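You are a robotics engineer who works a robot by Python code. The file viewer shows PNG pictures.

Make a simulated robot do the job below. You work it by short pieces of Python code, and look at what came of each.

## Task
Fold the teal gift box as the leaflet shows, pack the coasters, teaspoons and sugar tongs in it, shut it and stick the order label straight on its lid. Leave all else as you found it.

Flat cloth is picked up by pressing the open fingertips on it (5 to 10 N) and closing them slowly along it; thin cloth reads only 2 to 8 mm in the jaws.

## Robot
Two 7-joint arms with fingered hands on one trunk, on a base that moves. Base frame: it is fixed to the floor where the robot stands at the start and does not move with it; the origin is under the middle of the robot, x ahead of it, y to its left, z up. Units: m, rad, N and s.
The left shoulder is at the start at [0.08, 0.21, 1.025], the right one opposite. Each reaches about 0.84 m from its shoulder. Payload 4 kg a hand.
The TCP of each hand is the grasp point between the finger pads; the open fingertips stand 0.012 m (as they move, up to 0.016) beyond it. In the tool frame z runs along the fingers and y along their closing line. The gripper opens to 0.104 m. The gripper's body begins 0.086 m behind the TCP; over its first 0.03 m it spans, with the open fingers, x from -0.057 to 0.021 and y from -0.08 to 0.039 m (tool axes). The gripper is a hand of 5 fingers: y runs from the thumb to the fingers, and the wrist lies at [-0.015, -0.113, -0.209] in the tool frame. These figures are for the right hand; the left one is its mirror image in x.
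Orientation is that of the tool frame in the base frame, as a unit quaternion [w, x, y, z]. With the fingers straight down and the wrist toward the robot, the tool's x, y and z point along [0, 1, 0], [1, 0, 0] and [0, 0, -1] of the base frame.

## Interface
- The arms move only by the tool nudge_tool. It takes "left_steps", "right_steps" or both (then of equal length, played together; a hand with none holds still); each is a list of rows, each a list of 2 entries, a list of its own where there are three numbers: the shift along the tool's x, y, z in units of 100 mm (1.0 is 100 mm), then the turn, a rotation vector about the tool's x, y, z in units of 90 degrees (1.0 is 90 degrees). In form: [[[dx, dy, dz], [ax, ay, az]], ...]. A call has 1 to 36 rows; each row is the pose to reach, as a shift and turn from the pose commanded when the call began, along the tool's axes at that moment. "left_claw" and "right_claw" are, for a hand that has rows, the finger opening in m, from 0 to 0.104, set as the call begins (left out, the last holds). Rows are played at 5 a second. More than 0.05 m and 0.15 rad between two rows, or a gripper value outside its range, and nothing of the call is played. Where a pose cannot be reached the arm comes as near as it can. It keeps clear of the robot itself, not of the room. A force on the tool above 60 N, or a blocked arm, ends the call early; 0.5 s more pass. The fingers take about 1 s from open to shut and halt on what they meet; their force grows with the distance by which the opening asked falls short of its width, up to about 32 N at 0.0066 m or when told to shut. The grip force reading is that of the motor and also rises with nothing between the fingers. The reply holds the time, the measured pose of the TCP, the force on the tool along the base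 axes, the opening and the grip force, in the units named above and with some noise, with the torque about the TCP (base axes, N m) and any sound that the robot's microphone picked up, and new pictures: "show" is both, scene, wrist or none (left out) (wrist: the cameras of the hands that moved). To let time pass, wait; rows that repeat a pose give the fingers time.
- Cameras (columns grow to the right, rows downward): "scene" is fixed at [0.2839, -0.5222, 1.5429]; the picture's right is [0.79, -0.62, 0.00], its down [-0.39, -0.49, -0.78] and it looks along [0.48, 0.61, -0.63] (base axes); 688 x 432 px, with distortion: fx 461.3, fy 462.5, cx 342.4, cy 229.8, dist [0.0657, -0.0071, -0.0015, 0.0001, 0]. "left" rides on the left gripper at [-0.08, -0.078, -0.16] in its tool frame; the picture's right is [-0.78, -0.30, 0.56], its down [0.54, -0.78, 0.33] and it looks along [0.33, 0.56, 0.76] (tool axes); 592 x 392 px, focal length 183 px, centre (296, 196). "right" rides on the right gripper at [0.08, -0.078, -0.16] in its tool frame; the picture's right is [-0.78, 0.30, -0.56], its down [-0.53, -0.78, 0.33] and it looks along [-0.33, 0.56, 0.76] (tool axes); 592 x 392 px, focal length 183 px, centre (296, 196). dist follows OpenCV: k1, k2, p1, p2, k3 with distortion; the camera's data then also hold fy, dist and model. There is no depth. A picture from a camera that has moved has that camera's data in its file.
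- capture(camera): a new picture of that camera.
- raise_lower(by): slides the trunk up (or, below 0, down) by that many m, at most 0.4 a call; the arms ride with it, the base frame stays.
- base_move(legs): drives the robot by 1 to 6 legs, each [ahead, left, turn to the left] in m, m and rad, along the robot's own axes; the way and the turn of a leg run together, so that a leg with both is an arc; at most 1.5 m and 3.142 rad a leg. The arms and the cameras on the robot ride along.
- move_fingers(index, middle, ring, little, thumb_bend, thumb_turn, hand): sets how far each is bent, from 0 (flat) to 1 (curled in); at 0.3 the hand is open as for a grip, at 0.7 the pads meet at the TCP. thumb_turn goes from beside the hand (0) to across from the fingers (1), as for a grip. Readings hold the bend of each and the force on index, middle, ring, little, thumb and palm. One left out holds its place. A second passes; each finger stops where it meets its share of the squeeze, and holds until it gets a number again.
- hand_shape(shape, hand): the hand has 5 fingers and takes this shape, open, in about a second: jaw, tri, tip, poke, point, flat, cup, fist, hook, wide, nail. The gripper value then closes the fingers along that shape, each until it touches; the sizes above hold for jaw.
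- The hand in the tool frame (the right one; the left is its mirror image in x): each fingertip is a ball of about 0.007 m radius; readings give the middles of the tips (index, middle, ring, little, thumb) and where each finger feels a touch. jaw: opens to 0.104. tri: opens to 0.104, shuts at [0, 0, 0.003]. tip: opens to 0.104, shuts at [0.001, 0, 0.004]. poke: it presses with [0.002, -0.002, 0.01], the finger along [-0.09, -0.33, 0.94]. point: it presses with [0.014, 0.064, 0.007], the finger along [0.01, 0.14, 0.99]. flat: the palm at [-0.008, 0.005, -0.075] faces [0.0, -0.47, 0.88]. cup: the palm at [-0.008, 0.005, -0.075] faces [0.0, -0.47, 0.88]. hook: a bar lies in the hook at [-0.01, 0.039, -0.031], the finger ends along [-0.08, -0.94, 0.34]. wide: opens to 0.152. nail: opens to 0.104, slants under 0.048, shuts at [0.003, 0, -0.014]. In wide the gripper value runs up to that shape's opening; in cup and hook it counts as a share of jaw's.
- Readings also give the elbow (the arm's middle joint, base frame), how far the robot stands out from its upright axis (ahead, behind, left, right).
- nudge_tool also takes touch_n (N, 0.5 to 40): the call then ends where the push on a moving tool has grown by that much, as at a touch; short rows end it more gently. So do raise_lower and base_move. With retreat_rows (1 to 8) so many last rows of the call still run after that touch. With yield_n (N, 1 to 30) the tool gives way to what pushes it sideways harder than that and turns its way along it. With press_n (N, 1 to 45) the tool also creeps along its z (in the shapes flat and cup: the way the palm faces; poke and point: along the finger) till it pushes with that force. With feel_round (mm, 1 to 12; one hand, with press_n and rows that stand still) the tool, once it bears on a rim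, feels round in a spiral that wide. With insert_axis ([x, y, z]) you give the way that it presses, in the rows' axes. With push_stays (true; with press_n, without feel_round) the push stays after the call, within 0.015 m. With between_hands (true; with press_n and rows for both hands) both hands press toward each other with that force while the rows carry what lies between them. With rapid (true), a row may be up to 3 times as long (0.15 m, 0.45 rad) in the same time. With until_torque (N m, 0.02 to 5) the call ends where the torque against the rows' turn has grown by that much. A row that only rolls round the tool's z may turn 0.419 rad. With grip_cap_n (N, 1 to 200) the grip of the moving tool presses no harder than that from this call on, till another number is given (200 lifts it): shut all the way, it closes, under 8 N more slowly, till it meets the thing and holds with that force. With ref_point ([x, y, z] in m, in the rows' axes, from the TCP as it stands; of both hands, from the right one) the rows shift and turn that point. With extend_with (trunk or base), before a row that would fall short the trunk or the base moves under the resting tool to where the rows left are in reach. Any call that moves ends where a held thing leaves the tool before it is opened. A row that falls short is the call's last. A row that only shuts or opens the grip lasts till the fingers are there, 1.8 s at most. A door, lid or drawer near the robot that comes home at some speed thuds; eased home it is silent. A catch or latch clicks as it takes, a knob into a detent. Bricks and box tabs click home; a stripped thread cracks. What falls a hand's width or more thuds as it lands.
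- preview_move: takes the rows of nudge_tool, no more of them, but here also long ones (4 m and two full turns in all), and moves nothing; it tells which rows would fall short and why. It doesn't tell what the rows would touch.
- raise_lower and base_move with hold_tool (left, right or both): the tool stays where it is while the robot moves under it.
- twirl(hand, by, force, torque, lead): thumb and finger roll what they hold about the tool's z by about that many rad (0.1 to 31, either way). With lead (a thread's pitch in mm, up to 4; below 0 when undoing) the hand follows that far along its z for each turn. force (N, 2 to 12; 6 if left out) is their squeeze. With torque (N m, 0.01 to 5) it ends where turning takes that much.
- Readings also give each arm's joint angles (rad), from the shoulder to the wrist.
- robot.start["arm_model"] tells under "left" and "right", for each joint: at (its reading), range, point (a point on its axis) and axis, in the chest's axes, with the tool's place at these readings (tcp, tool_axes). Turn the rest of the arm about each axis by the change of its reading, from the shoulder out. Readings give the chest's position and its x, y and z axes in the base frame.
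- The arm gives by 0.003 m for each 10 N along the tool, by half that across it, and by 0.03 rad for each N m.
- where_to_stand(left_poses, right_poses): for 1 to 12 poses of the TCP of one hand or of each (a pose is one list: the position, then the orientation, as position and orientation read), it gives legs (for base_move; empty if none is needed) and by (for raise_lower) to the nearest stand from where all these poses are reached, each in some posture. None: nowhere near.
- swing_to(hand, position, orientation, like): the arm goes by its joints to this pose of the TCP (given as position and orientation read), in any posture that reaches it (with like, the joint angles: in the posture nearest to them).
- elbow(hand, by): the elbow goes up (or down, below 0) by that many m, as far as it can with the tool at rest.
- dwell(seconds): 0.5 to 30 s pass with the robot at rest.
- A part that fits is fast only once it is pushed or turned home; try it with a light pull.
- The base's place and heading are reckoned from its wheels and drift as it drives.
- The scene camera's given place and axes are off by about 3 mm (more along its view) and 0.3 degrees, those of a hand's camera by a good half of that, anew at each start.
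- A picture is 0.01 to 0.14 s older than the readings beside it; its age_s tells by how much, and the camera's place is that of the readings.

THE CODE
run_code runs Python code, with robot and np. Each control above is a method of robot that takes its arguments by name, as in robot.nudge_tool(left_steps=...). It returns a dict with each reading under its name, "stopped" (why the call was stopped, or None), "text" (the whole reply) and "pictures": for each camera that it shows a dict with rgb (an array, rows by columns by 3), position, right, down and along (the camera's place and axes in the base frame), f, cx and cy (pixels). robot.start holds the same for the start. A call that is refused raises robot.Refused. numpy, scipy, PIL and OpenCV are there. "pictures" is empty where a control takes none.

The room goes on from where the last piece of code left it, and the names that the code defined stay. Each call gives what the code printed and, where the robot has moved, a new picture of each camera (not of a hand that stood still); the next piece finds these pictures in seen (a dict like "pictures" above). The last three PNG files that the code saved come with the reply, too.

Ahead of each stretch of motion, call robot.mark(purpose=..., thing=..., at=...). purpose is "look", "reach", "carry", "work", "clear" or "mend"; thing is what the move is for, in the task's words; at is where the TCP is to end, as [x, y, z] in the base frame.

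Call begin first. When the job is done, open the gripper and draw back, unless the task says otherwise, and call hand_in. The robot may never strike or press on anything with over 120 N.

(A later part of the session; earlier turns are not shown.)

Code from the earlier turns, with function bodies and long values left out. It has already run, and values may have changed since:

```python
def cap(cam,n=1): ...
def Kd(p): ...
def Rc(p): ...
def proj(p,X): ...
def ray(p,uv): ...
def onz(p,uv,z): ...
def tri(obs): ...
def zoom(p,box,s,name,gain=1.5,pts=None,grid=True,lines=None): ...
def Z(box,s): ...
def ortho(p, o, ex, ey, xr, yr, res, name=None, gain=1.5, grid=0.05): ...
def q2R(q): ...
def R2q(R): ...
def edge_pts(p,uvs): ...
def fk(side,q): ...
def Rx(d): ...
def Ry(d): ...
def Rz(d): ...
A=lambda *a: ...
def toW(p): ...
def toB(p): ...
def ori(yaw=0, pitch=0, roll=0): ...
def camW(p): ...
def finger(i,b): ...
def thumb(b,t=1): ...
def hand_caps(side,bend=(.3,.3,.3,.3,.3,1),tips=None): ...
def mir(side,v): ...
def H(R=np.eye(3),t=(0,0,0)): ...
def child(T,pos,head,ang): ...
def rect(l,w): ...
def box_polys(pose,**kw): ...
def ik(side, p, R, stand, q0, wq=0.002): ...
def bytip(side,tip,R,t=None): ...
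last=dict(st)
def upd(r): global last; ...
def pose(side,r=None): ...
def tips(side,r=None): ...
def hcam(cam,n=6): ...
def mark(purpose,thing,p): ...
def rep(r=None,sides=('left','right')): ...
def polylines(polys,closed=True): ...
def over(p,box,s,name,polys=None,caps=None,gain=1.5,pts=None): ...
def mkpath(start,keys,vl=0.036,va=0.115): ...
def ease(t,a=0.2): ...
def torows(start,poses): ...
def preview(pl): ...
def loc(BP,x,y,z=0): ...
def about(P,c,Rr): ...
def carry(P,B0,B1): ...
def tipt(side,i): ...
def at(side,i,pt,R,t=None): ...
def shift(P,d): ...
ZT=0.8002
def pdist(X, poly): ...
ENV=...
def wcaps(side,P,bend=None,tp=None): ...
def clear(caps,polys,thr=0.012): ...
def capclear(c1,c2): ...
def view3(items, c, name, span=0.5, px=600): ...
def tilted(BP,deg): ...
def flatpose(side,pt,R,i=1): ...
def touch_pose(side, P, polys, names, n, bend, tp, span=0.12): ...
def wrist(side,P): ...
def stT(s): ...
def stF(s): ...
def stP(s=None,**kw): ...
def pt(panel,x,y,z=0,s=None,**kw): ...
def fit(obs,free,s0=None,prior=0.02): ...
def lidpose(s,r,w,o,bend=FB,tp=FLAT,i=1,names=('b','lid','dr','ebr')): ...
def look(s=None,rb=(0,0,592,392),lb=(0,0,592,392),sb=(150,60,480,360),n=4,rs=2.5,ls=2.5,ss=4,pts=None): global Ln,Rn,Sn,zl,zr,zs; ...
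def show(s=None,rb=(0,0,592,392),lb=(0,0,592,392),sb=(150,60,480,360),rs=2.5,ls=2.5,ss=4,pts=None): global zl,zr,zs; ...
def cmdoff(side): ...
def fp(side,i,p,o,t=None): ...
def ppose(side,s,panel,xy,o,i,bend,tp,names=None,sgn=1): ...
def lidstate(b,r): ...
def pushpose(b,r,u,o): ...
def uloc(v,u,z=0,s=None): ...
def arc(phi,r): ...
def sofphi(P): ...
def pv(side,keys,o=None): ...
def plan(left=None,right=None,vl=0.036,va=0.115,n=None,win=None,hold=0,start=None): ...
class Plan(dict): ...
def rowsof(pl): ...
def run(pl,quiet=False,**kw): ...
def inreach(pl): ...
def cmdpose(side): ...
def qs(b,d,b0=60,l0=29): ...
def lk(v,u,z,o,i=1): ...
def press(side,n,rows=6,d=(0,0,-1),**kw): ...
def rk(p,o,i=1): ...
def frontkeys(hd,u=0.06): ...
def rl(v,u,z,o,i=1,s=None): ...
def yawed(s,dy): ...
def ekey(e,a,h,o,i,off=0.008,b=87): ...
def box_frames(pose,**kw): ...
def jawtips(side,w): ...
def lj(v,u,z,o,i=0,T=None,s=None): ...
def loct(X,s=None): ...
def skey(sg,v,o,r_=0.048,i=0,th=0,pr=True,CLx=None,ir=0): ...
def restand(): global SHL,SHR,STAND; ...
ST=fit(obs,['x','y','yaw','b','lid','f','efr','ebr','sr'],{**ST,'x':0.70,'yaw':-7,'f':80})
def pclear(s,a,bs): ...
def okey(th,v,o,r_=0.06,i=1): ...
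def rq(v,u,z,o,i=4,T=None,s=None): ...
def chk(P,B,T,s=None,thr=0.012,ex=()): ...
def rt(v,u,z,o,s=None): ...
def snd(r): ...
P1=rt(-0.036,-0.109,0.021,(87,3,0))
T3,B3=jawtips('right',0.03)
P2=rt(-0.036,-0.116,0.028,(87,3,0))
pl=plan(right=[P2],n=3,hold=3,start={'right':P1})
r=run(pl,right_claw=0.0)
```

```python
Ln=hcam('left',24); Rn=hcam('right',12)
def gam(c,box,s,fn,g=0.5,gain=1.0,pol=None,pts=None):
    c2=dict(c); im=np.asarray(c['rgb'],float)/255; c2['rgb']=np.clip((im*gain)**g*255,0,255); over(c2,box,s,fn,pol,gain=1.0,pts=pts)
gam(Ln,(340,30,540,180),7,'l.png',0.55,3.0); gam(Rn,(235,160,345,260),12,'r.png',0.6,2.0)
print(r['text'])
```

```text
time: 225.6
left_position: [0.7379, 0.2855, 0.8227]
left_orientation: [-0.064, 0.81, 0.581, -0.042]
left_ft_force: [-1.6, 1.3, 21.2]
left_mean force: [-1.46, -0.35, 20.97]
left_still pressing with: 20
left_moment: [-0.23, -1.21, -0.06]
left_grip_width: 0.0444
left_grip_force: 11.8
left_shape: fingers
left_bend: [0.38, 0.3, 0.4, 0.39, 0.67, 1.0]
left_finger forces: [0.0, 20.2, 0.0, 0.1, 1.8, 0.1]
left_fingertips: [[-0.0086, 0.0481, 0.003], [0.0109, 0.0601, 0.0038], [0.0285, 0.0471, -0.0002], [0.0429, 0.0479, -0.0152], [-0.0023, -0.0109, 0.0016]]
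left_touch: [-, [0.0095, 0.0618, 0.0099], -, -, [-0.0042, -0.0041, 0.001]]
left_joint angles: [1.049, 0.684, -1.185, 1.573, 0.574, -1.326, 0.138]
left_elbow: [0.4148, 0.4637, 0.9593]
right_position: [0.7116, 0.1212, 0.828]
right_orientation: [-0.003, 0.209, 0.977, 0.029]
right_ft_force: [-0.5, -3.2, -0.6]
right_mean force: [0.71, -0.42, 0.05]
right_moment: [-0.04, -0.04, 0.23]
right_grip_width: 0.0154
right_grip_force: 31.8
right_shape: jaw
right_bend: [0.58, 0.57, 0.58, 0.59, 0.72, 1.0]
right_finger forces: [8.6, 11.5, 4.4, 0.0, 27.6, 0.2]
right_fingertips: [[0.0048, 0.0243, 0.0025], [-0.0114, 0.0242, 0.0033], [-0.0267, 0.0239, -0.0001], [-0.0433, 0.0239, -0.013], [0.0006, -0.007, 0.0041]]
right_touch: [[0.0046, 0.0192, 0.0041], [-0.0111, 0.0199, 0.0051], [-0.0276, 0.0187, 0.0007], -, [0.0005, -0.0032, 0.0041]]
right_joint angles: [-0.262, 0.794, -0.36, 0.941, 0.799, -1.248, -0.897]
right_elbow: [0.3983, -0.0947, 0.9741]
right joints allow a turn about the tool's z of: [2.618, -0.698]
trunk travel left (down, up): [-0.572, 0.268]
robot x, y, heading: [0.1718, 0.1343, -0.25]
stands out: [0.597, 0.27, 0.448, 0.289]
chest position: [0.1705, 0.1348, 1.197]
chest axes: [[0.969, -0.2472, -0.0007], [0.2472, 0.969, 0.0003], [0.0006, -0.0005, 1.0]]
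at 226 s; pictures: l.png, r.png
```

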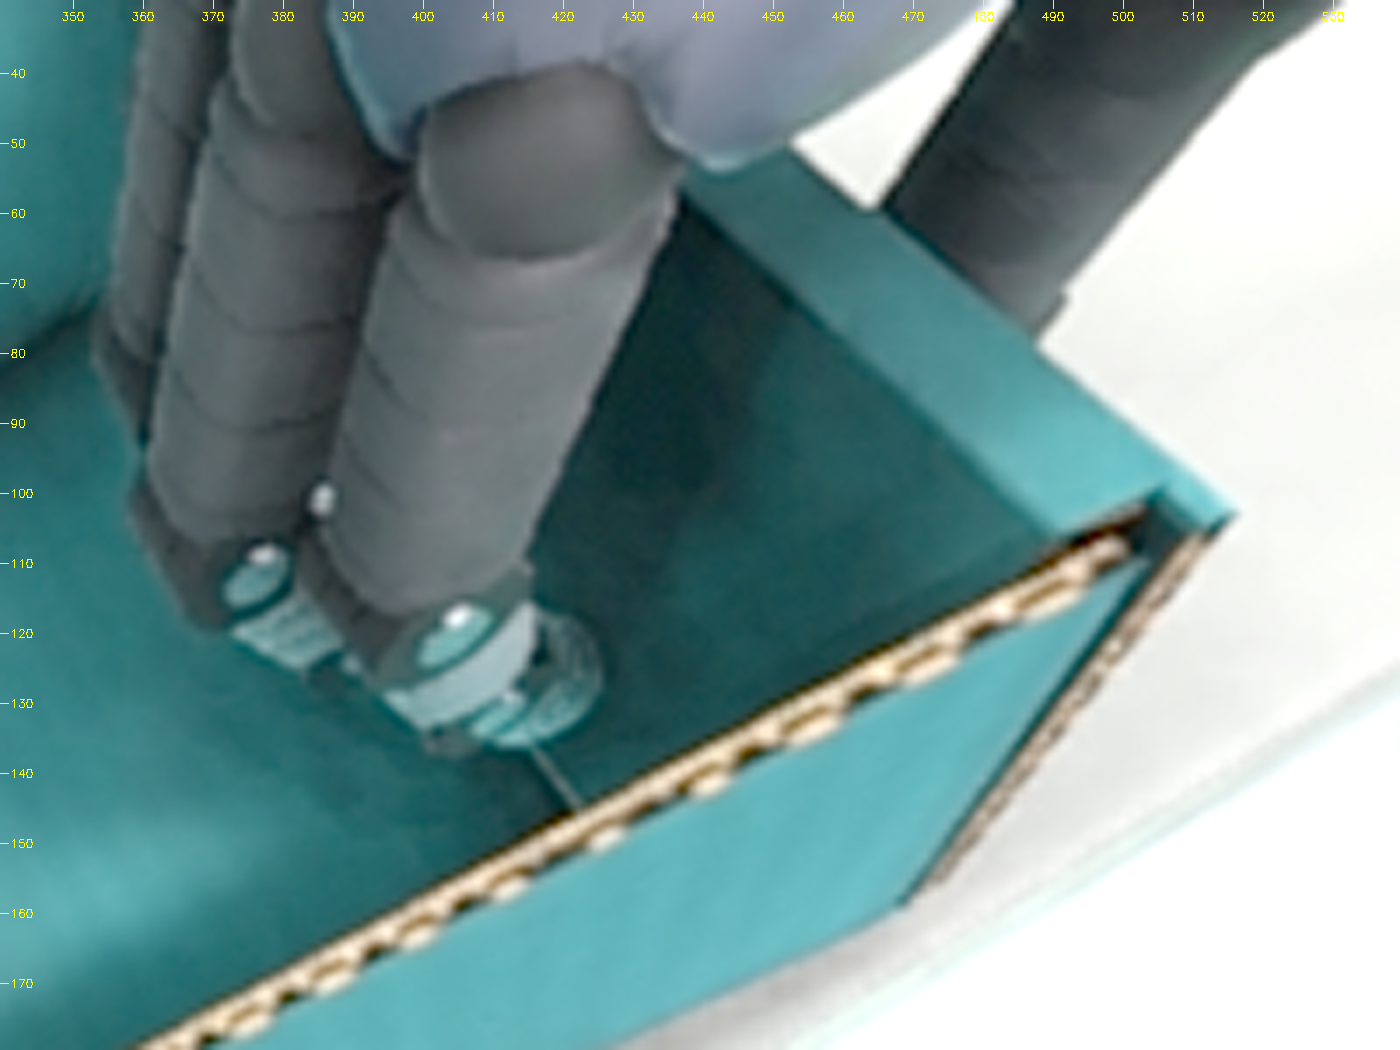

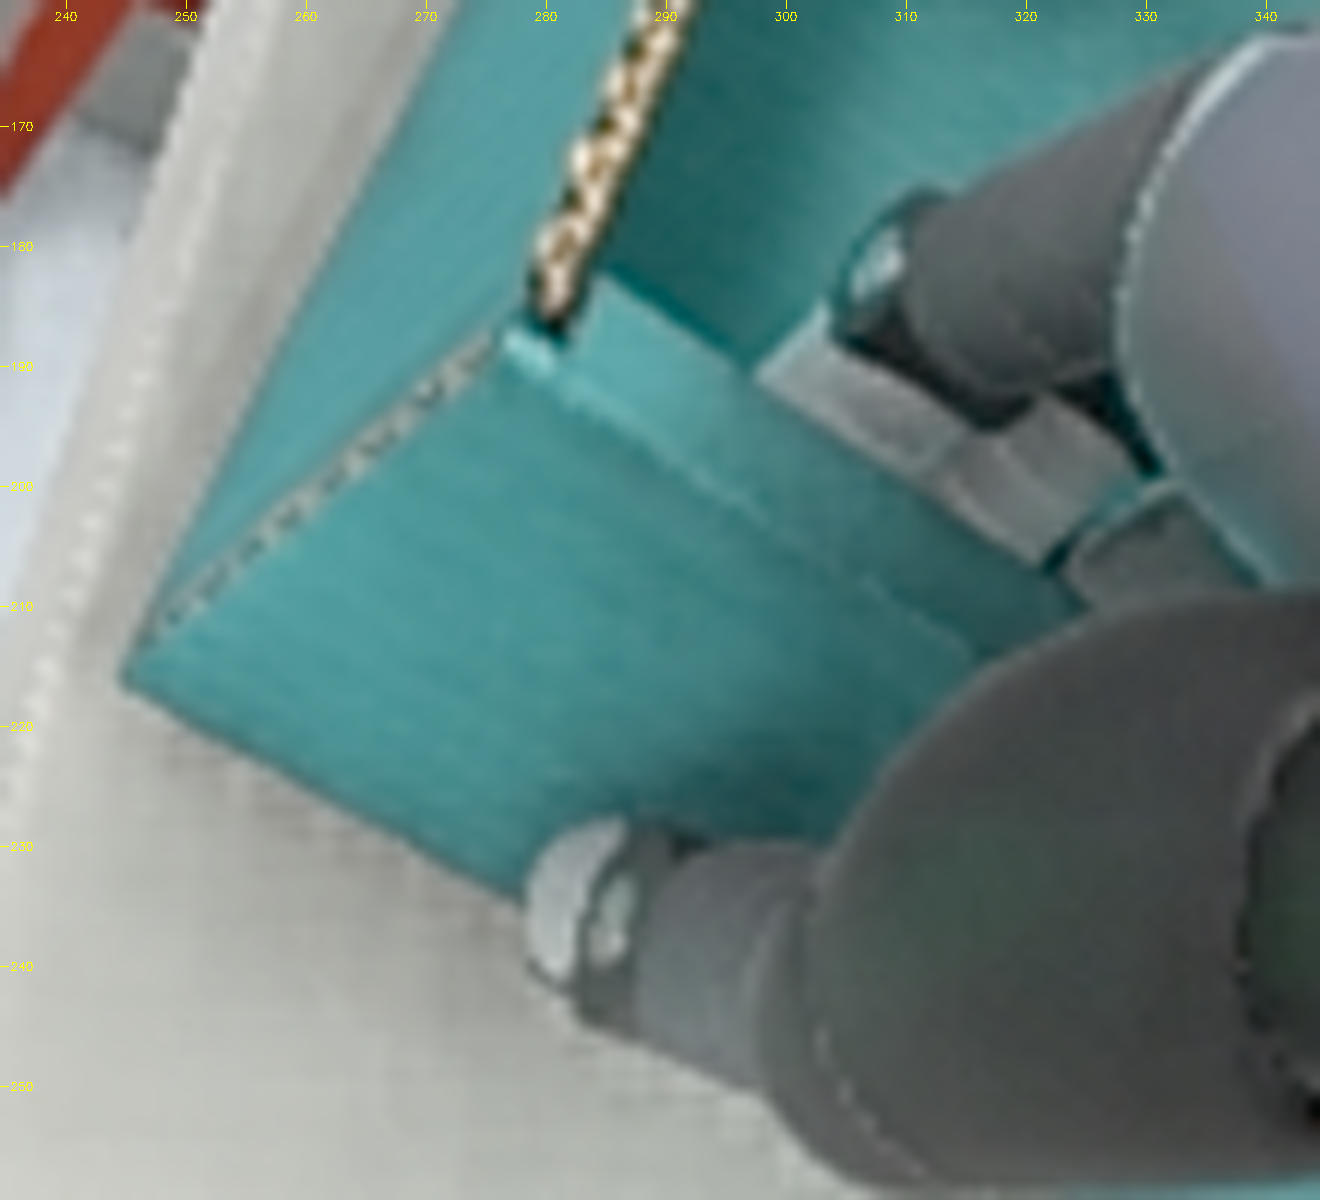

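```python
KS=[rt(-0.036,-0.115,0.0175,(87,-3,0)),rt(-0.036,-0.1165,0.0195,(87,6,0)),rt(-0.036,-0.118,0.0225,(87,15,0))]
Tq=np.array(last['right_fingertips'])
for P in KS: print([loct(P[0]+P[1]@t) for t in Tq[[0,1,4]]])
mark('work','right inner wall of the teal gift box',KS[-1][0])
pl=plan(right=KS,vl=0.004,va=0.06,start={'right':P2}); print(len(pl['right'])); assert inreach(pl)
r=run(pl); snd(r); print([loct(t) for t in tips('right')],last['right_touch'],last['right_grip_force']); rep(r,['left'])
Ln=hcam('left',8); Rn=hcam('right',6)
gam(Ln,(340,30,540,180),7,'l.png',0.55,3.0); gam(Rn,(200,100,400,300),6,'r.png',0.7,1.6)
```

```text
[array([-0.04 , -0.091,  0.014]), array([-0.023, -0.092,  0.013]), array([-0.037, -0.122,  0.014])]
[array([-0.04 , -0.092,  0.02 ]), array([-0.023, -0.093,  0.019]), array([-0.037, -0.123,  0.015])]
[array([-0.04 , -0.094,  0.026]), array([-0.023, -0.094,  0.026]), array([-0.037, -0.124,  0.017])]
10
t 228.2 stopped: None []
right p [0.6587 0.2923 0.8245] F [-1.6 -3.2 -1.1] ff [9.1, 10.3, 6.3, 1.6, 33.1, 0.1] bend [0.59, 0.58, 0.58, 0.59, 0.72, 1.0] w 0.0148 q [-0.22  0.69 -0.28  0.99  0.96 -1.17 -1.08]
["right joints allow a turn about the tool's z of: [2.967, -0.873]"]
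 err right [-0.4 -1.6  1.8] mm [-0.2  1.1  0.8] rows 10
sounds: []
[array([-0.041, -0.098,  0.027]), array([-0.024, -0.098,  0.025]), array([-0.008, -0.098,  0.03 ]), array([ 0.008, -0.1  ,  0.041]), array([-0.037, -0.122,  0.02 ])] [[0.0053, 0.0175, 0.0033], [-0.0108, 0.0178, 0.003], [-0.0273, 0.0185, -0.0005], [-0.0425, 0.0202, -0.0134], [0.001, 0.0006, 0.0048]] 32.1
t 228.2 stopped: None []
left p [0.6435 0.4599 0.8225] F [-1.6  0.7 19.4] ff [0.1, 20.2, 0.0, 0.1, 1.6, 0.0] bend [0.38, 0.3, 0.4, 0.39, 0.67, 1.0] w 0.0441 q [ 1.05  0.68 -1.18  1.57  0.57 -1.32  0.14]
["right joints allow a turn about the tool's z of: [2.967, -0.873]"]
at 228 s; pictures: scene, right, l.png, r.png
```

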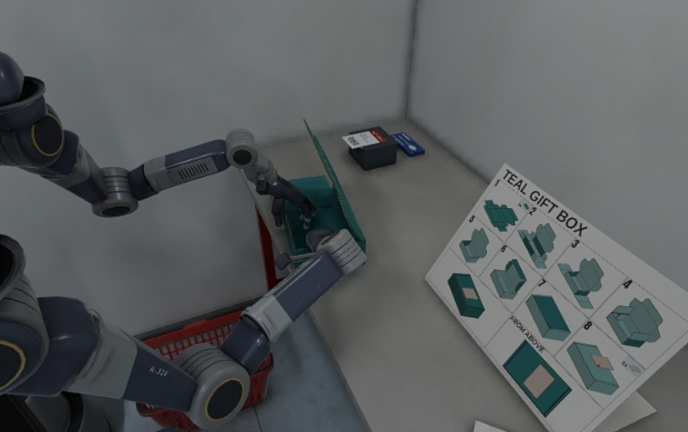

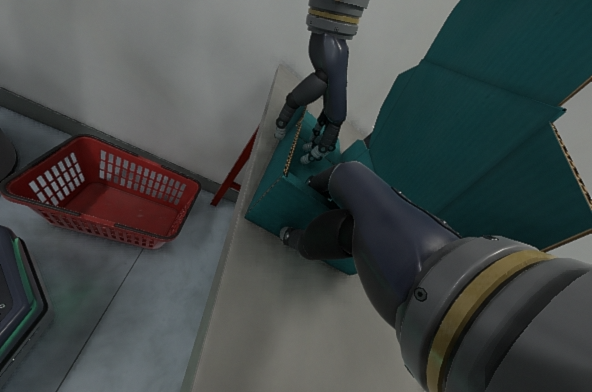

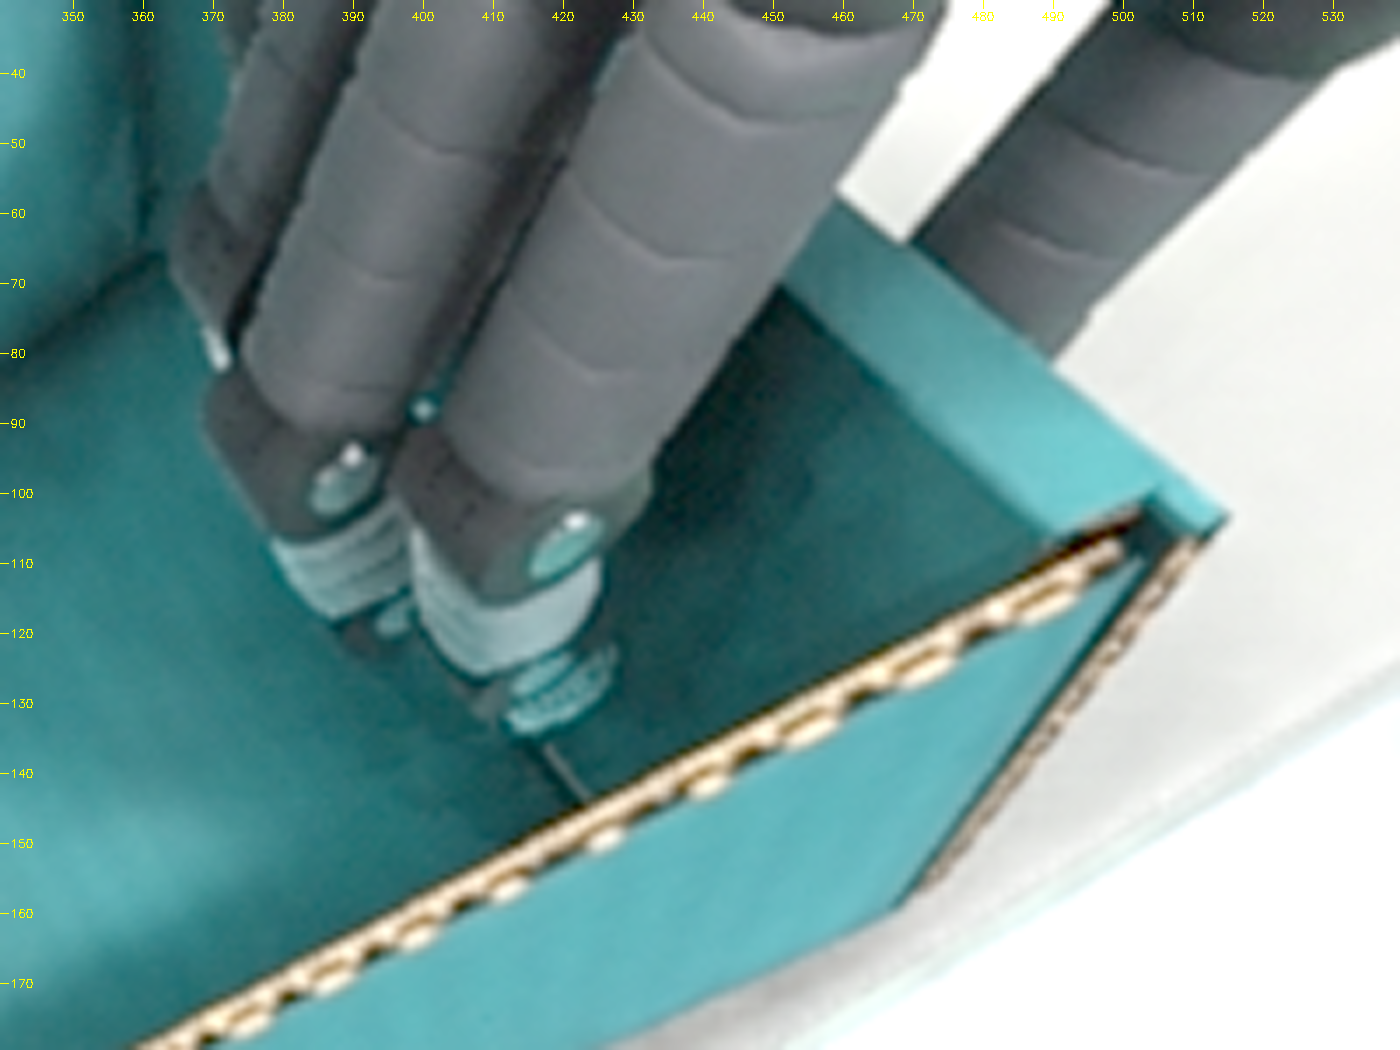

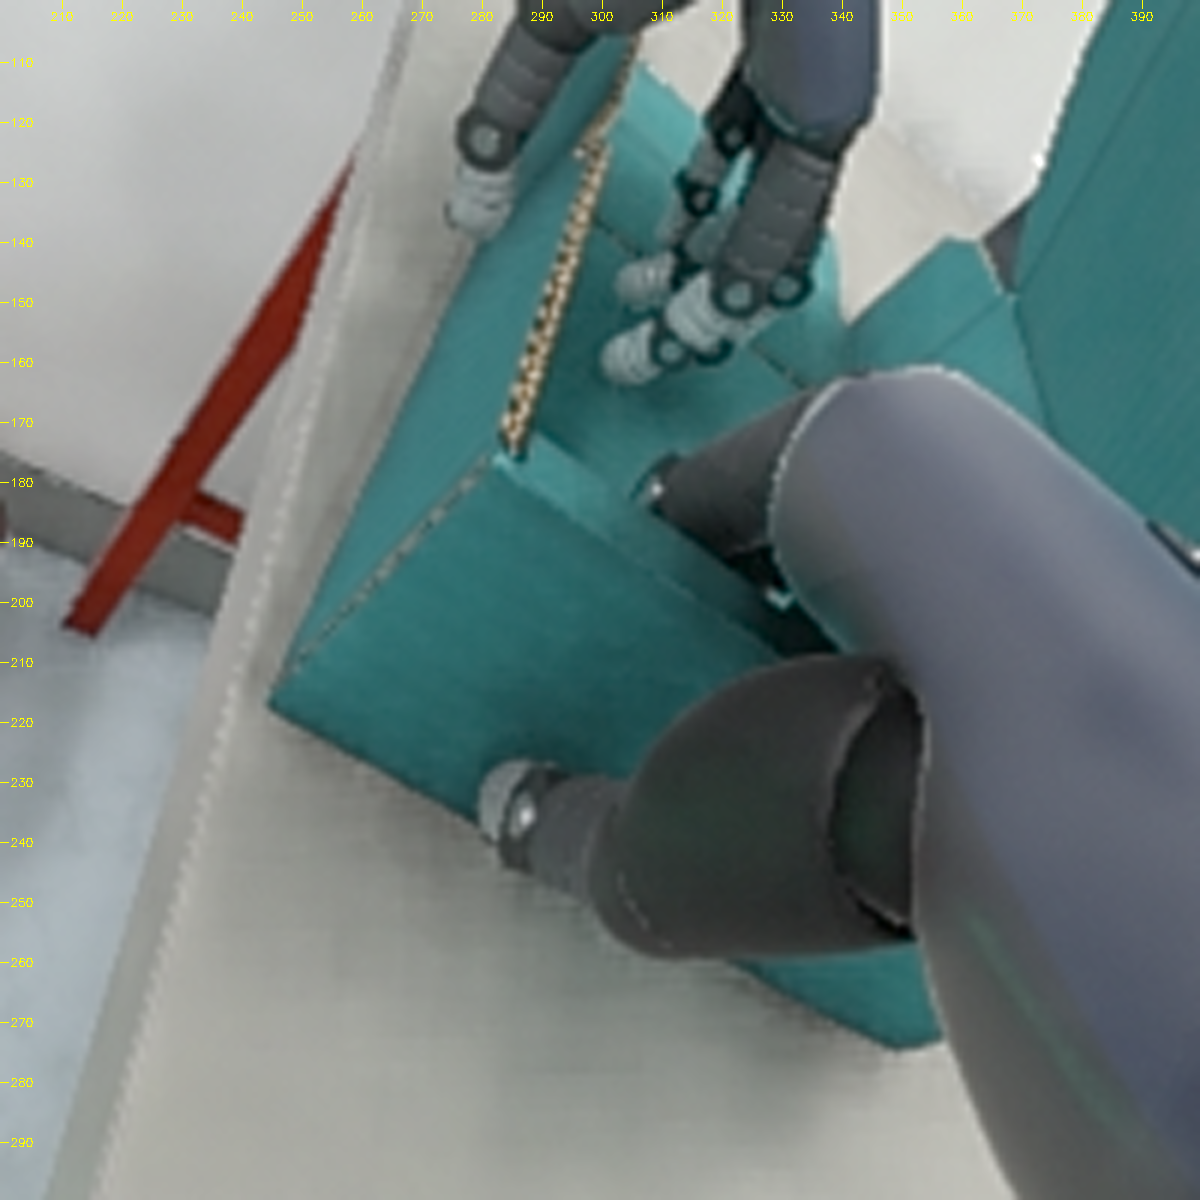

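```python
Sn=hcam('scene',6)
obs=[(Rn,'floor',(-.0785,-.123),(244.3,217.5)),(Rn,'floor',(.0785,-.123),(350,274.5)),(Rn,'orr',(.0715,-.0795),(281.5,176.5)),(Rn,'f',(.072,.1185),(285.5,174.5)),(Rn,'floor',(.078,.122),(338.5,163))]
s2=fit(obs[:4],['x','y','yaw','orr','f'],ST)
for nm,uv,z in [('corner',(468.5,159),0.0),('tab a',(417,136),0.004),('tab b',(424.5,145),0.004),('spine in',(489,106.5),0.073),('spine out',(504.5,99.5),0.073),('outer top',(515,103),0.073),('front top end',(500,107),0.073)]:
    print(nm,loct(onz(Ln,np.array(uv,float),ZT+z),s2))
print([loct(t,s2) for t in tips('right')]); P=pose('right'); print([loct(P[0]+P[1]@np.array(t),s2) for t in last['right_touch'] if t is not None])
```

```text
{'x': 0.7129, 'y': 0.4091, 'yaw': -9.0, 'orr': 89.1, 'f': 90.8}
res [0.4 0.9 0.1 0.1]
corner [[-0.078 -0.118  0.   ]]
tab a [[-0.04  -0.099  0.004]]
tab b [[-0.051 -0.1    0.004]]
spine in [[-0.075 -0.112  0.073]]
spine out [[-0.075 -0.118  0.073]]
outer top [[-0.08  -0.12   0.073]]
front top end [[-0.078 -0.115  0.073]]
[array([-0.04 , -0.102,  0.027]), array([-0.024, -0.102,  0.025]), array([-0.008, -0.101,  0.03 ]), array([ 0.009, -0.103,  0.041]), array([-0.036, -0.127,  0.02 ])]
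[array([-0.04 , -0.106,  0.026]), array([-0.024, -0.106,  0.026]), array([-0.008, -0.106,  0.029]), array([ 0.008, -0.108,  0.042]), array([-0.036, -0.122,  0.02 ])]
at 228 s; pictures: none, as the robot has not moved
```

```python
ST.update(s2); ST.update(ir=81)
Tq=np.array(last['right_fingertips']); Bq=list(last['right_bend'])
P3=rq(-0.024,-0.0995,0.010,(89,-6,0),i=1); print([loct(P3[0]+P3[1]@t) for t in Tq],chk(P3,Bq,Tq,ST,0.004))
mark('work','right inner wall of the teal gift box',P3[0])
pl=plan(right=[P3],vl=0.008,va=0.1,start={'right':KS[-1]}); print(len(pl['right'])); assert inreach(pl)
r=run(pl,grip_cap_n=5); snd(r); print([loct(t) for t in tips('right')],last['right_touch'],last['right_grip_force'])
P4=rq(-0.024,-0.106,0.0135,(89,2,0),i=1)
if r['stopped'] is None:
    pl=Plan({'right':[P3]*3+plan(right=[P4],n=5,start={'right':P3})['right']}); pl.start={'right':P3}
    r=run(pl,grip_cap_n=200,right_claw=0.0); snd(r); print([loct(t) for t in tips('right')],last['right_touch'],last['right_grip_force']); rep(r,['left'])
Ln=hcam('left',8); Rn=hcam('right',6)
gam(Ln,(340,30,540,180),7,'l.png',0.55,3.0); gam(Rn,(200,100,400,300),6,'r.png',0.7,1.6)
```

```text
[array([-0.04 , -0.099,  0.011]), array([-0.024, -0.099,  0.01 ]), array([-0.008, -0.097,  0.014]), array([ 0.009, -0.095,  0.025]), array([-0.036, -0.124,  0.014])] {'th/orr': -5, 'th/sr': -4, 'flange/dr': -3, 'f1/ir': -1, 'f0/ir': -1, 'th/efr': 0, 'f2/ir': 2, 'f1/floor': 2, 'th/ir': 2, 'f1/table': 3, 'f0/floor': 3}
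5
t 229.7 stopped: None []
right p [0.6606 0.295  0.8243] F [-1.5 -3.1  6.9] ff [0.1, 3.5, 1.1, 0.1, 7.3, 0.1] bend [0.54, 0.6, 0.6, 0.59, 0.73, 1.0] w 0.0171 q [-0.31  0.88 -0.4   0.84  0.72 -1.29 -0.82]
["right joints allow a turn about the tool's z of: [2.269, -0.524]"]
 err right [ 1.3 -0.7  7.6] mm [0.8 0.4 0.1] rows 5
sounds: []
[array([-0.04 , -0.093,  0.018]), array([-0.023, -0.1  ,  0.019]), array([-0.006, -0.1  ,  0.023]), array([ 0.01 , -0.097,  0.034]), array([-0.035, -0.129,  0.021])] [None, [-0.011, 0.0158, 0.0045], [-0.0275, 0.0147, 0.001], None, [0.0015, -0.0032, 0.003]] 5.7
t 231.6 stopped: None []
right p [0.6588 0.2906 0.8219] F [0.2 1.4 4.3] ff [9.6, 14.4, 6.6, 0.5, 30.0, 0.0] bend [0.59, 0.59, 0.59, 0.6, 0.7, 1.0] w 0.0143 q [-0.26  0.79 -0.36  0.93  0.79 -1.25 -0.91]
["right joints allow a turn about the tool's z of: [2.618, -0.698]"]
 err right [0.7 1.9 4.7] mm [0.5 0.5 0.5] rows 8
sounds: []
[array([-0.041, -0.102,  0.02 ]), array([-0.023, -0.102,  0.02 ]), array([-0.008, -0.102,  0.022]), array([ 0.008, -0.103,  0.034]), array([-0.036, -0.129,  0.019])] [[0.006, 0.0189, 0.0031], [-0.0124, 0.0191, 0.0035], [-0.0272, 0.0186, -0.0004], [-0.042, 0.0163, -0.0128], [0.001, 0.0016, 0.0032]] 31.6
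t 231.6 stopped: None []
left p [0.6434 0.4602 0.8225] F [-1.  -1.4 20.3] ff [0.1, 20.2, 0.0, 0.0, 1.4, 0.1] bend [0.38, 0.3, 0.4, 0.39, 0.67, 1.0] w 0.044 q [ 1.05  0.68 -1.18  1.57  0.57 -1.32  0.14]
["right joints allow a turn about the tool's z of: [2.618, -0.698]"]
at 232 s; pictures: scene, right, l.png, r.png
```

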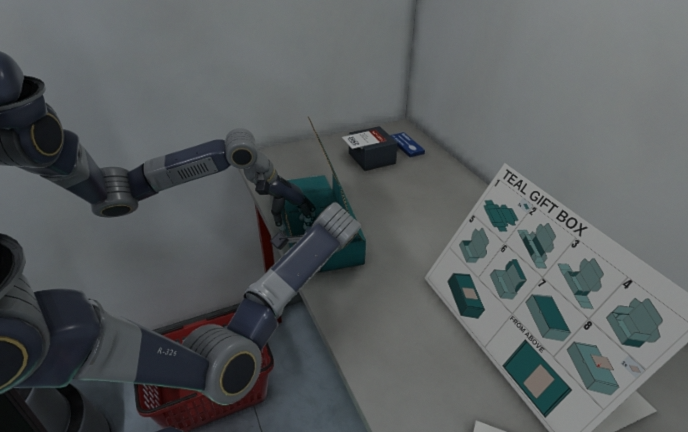

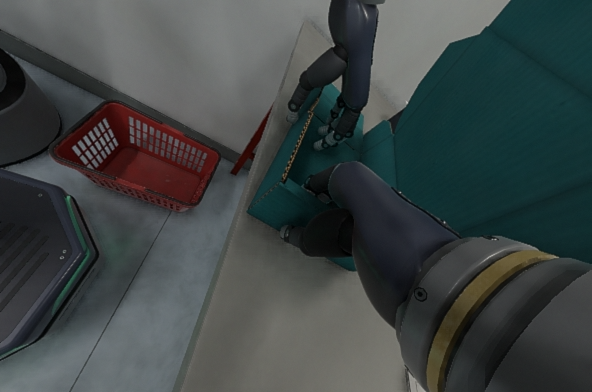

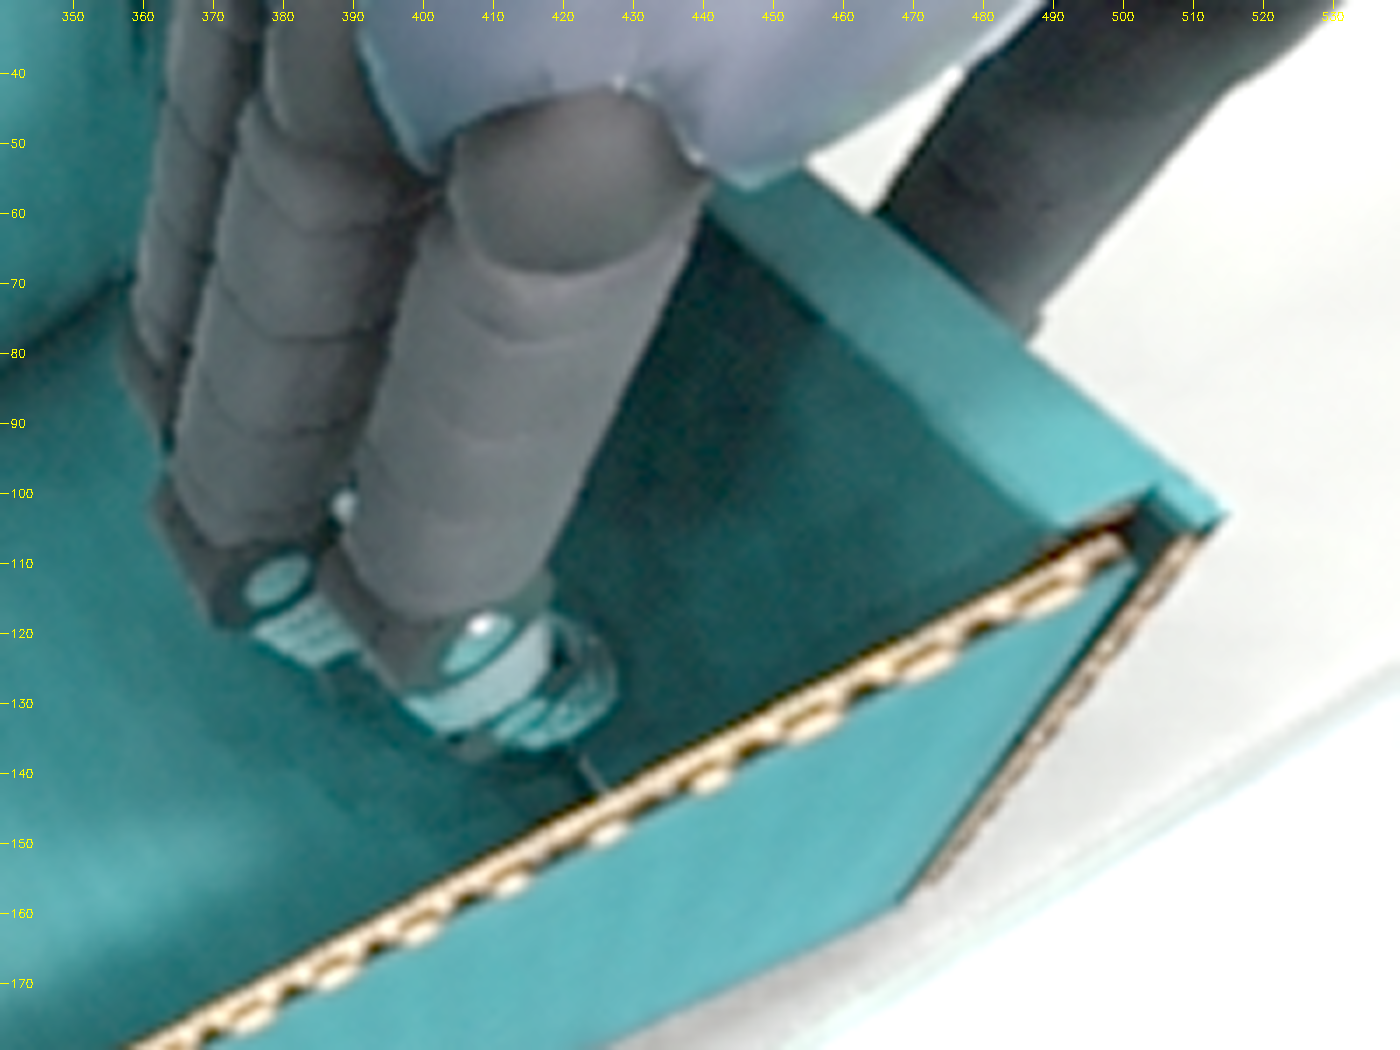

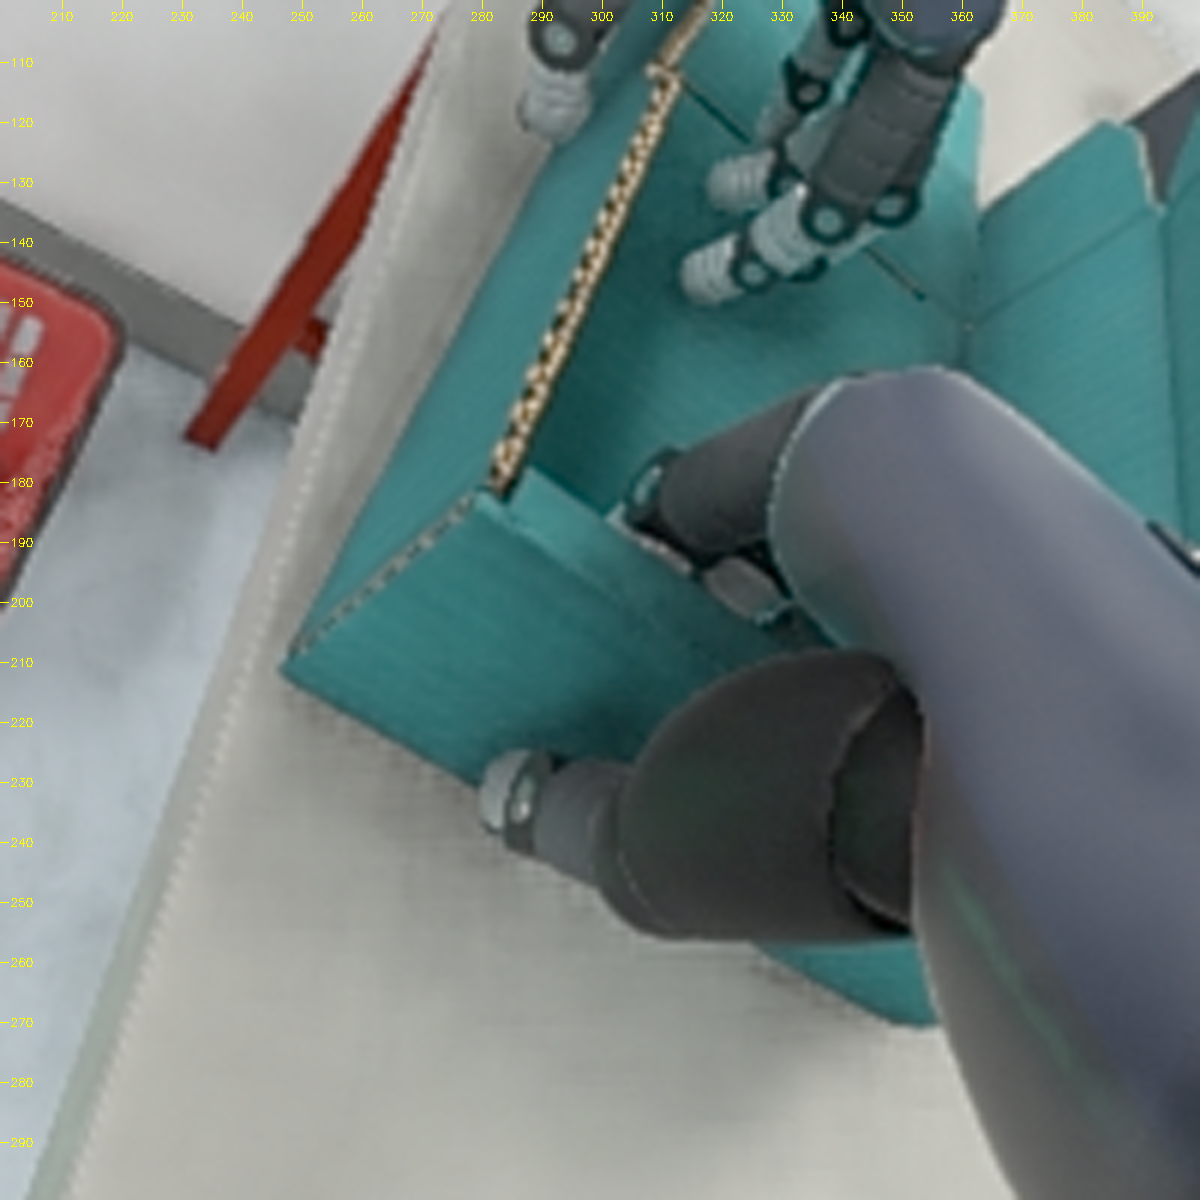

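```python
KS=[rq(-0.024,-0.107,0.004,(89,-5,0),i=1),rq(-0.024,-0.112,0.009,(89,4,0),i=1),rq(-0.024,-0.115,0.016,(89,12,0),i=1)]
mark('work','right inner wall of the teal gift box',KS[-1][0])
pl=plan(right=KS,vl=0.004,va=0.06,start={'right':P4}); print(len(pl['right'])); assert inreach(pl)
r=run(pl); snd(r); print([loct(t) for t in tips('right')],last['right_touch'],last['right_grip_force']); rep(r,['left'])
Ln=hcam('left',8); Rn=hcam('right',6)
gam(Ln,(340,30,540,180),7,'l.png',0.55,3.0); gam(Rn,(200,100,400,300),6,'r.png',0.7,1.6)
```

```text
9
t 233.8 stopped: None [('heard', 'click, click')]
right p [0.6561 0.2836 0.8193] F [ 1.  10.8  0. ] ff [12.2, 11.8, 3.5, 11.0, 29.7, 0.0] bend [0.6, 0.6, 0.6, 0.58, 0.7, 1.0] w 0.0126 q [-0.21  0.7  -0.3   1.    0.9  -1.21 -1.06]
["right joints allow a turn about the tool's z of: [2.967, -0.873]", 'heard: click, click']
 err right [-0.6  4.1  3.4] mm [-1.   0.9  1.5] rows 9
sounds: ['heard: click, click']
[array([-0.042, -0.112,  0.019]), array([-0.026, -0.111,  0.02 ]), array([-0.009, -0.112,  0.023]), array([ 0.006, -0.11 ,  0.035]), array([-0.038, -0.13 ,  0.018])] [[0.0048, 0.0161, 0.0023], [-0.0105, 0.0157, 0.0019], [-0.0279, 0.0163, -0.001], [-0.0483, 0.0252, -0.0526], [-0.0002, 0.0068, 0.0017]] 32.2
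t 233.8 stopped: None [('heard', 'click, click')]
left p [0.6443 0.4583 0.8221] F [-0.1 -5.3 21.1] ff [0.1, 20.9, 0.0, 0.0, 1.0, 0.0] bend [0.38, 0.29, 0.4, 0.39, 0.67, 1.0] w 0.0441 q [ 1.05  0.68 -1.18  1.57  0.58 -1.32  0.13]
["right joints allow a turn about the tool's z of: [2.967, -0.873]", 'heard: click, click']
at 234 s; pictures: scene, right, l.png, r.png
```

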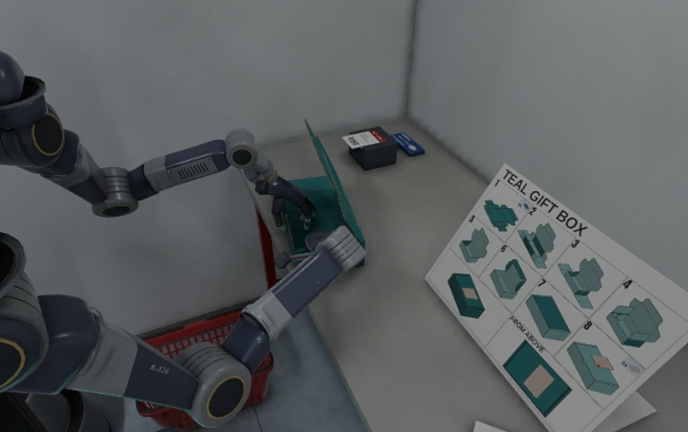

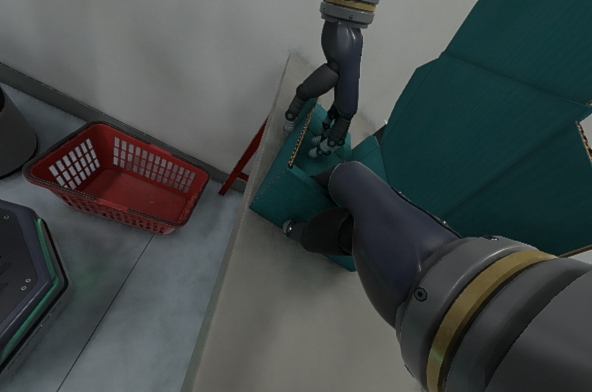

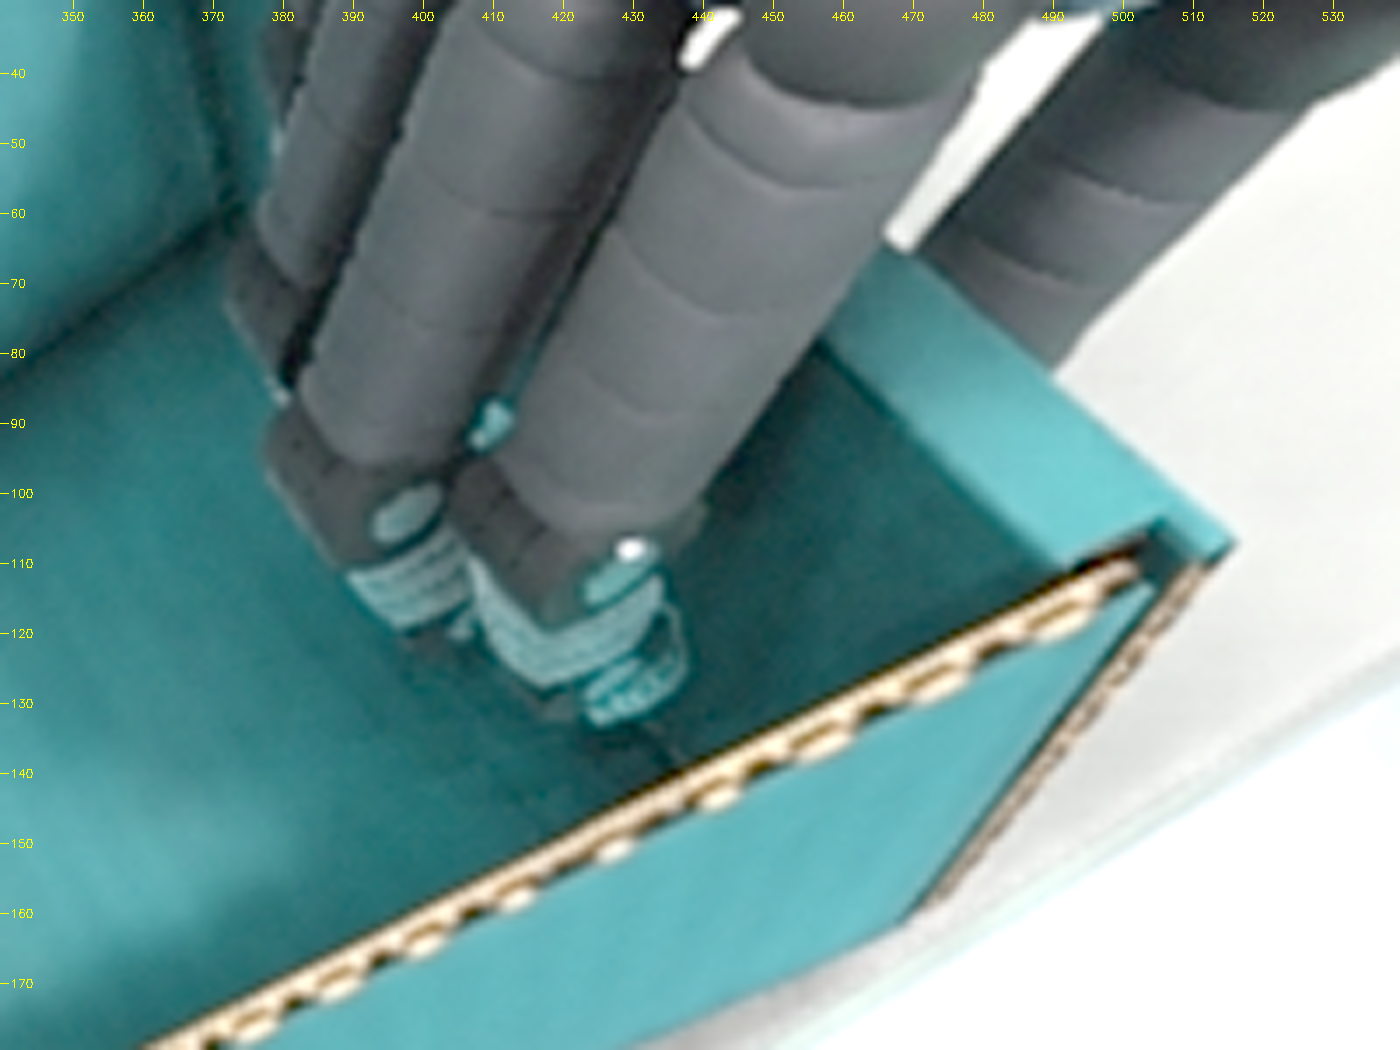

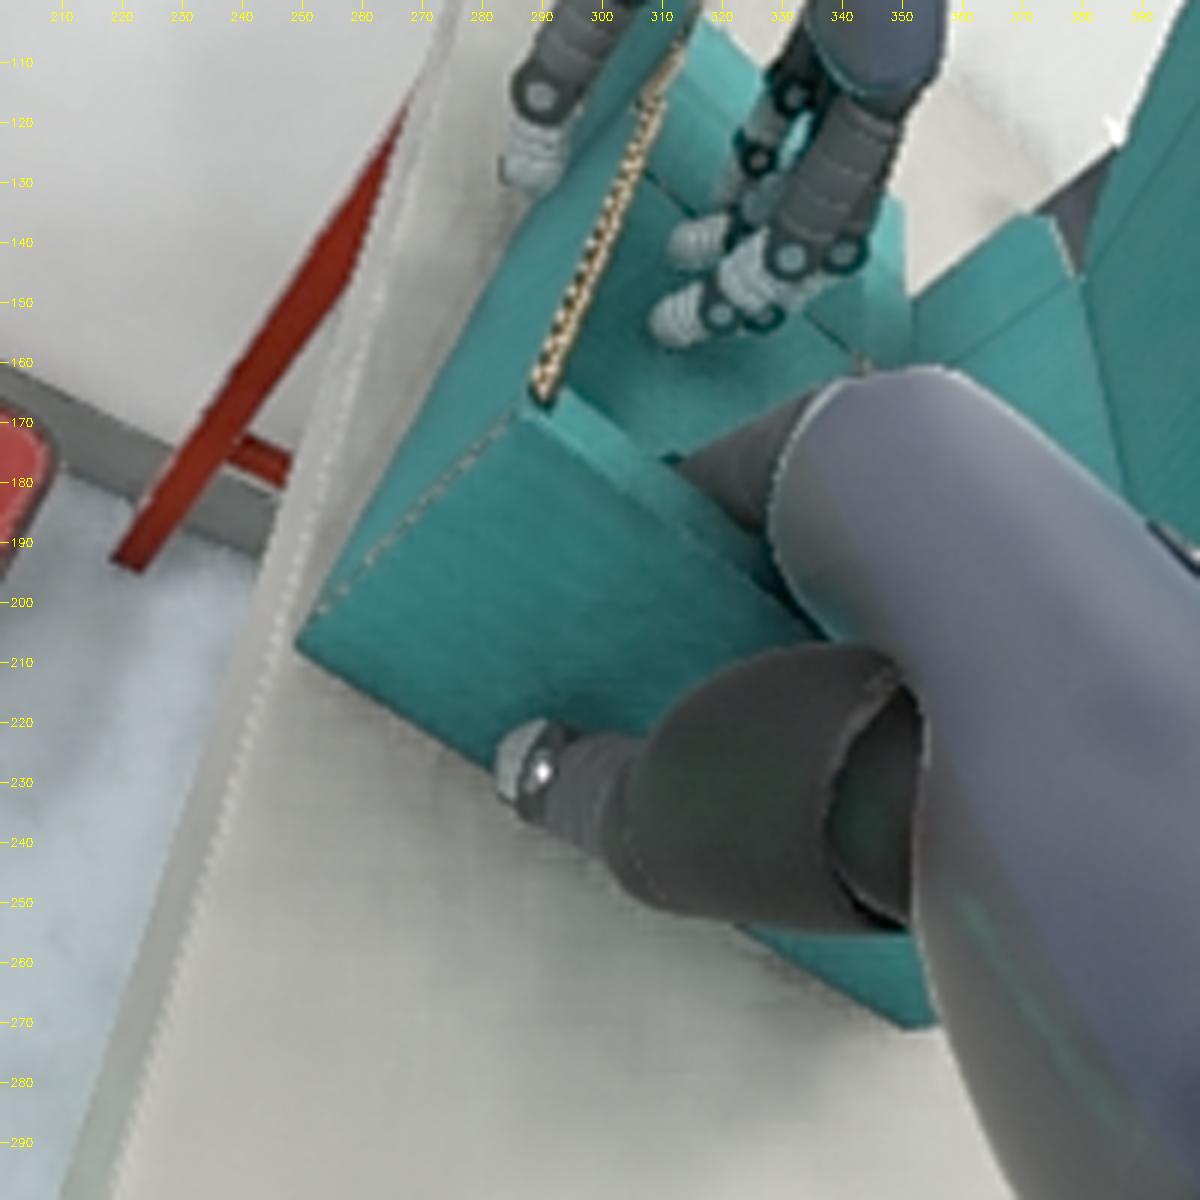

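```python
Sn=hcam('scene',6)
obs=[(Rn,'floor',(-.0785,-.123),(249,207)),(Rn,'floor',(.0785,-.123),(351,271)),(Rn,'orr',(.0715,-.0795),(286.5,168)),(Rn,'f',(.072,.1185),(290.5,166.5)),(Rn,'ebl',(.072,-.055),(371,135.5))]
ST.update(ir=90,sr=90,efr=90,ebr=90,b=90,f=90,orr=90)
s2=fit(obs[:4],['x','y','yaw'],ST); ST.update(s2)
show(ST,rb=(150,0,592,330),lb=(0,0,592,392),sb=(250,100,420,300),rs=3,ls=2.4,ss=6)
print(ENV.keys())
```

```text
{'x': 0.7108, 'y': 0.4077, 'yaw': -10.3}
res [1.1 0.1 0.4 1. ]
dict_keys(['table', 'tedge', 'leaf', 'disp', 'wallL'])
at 234 s; pictures: r.png, l.png, s.png
```

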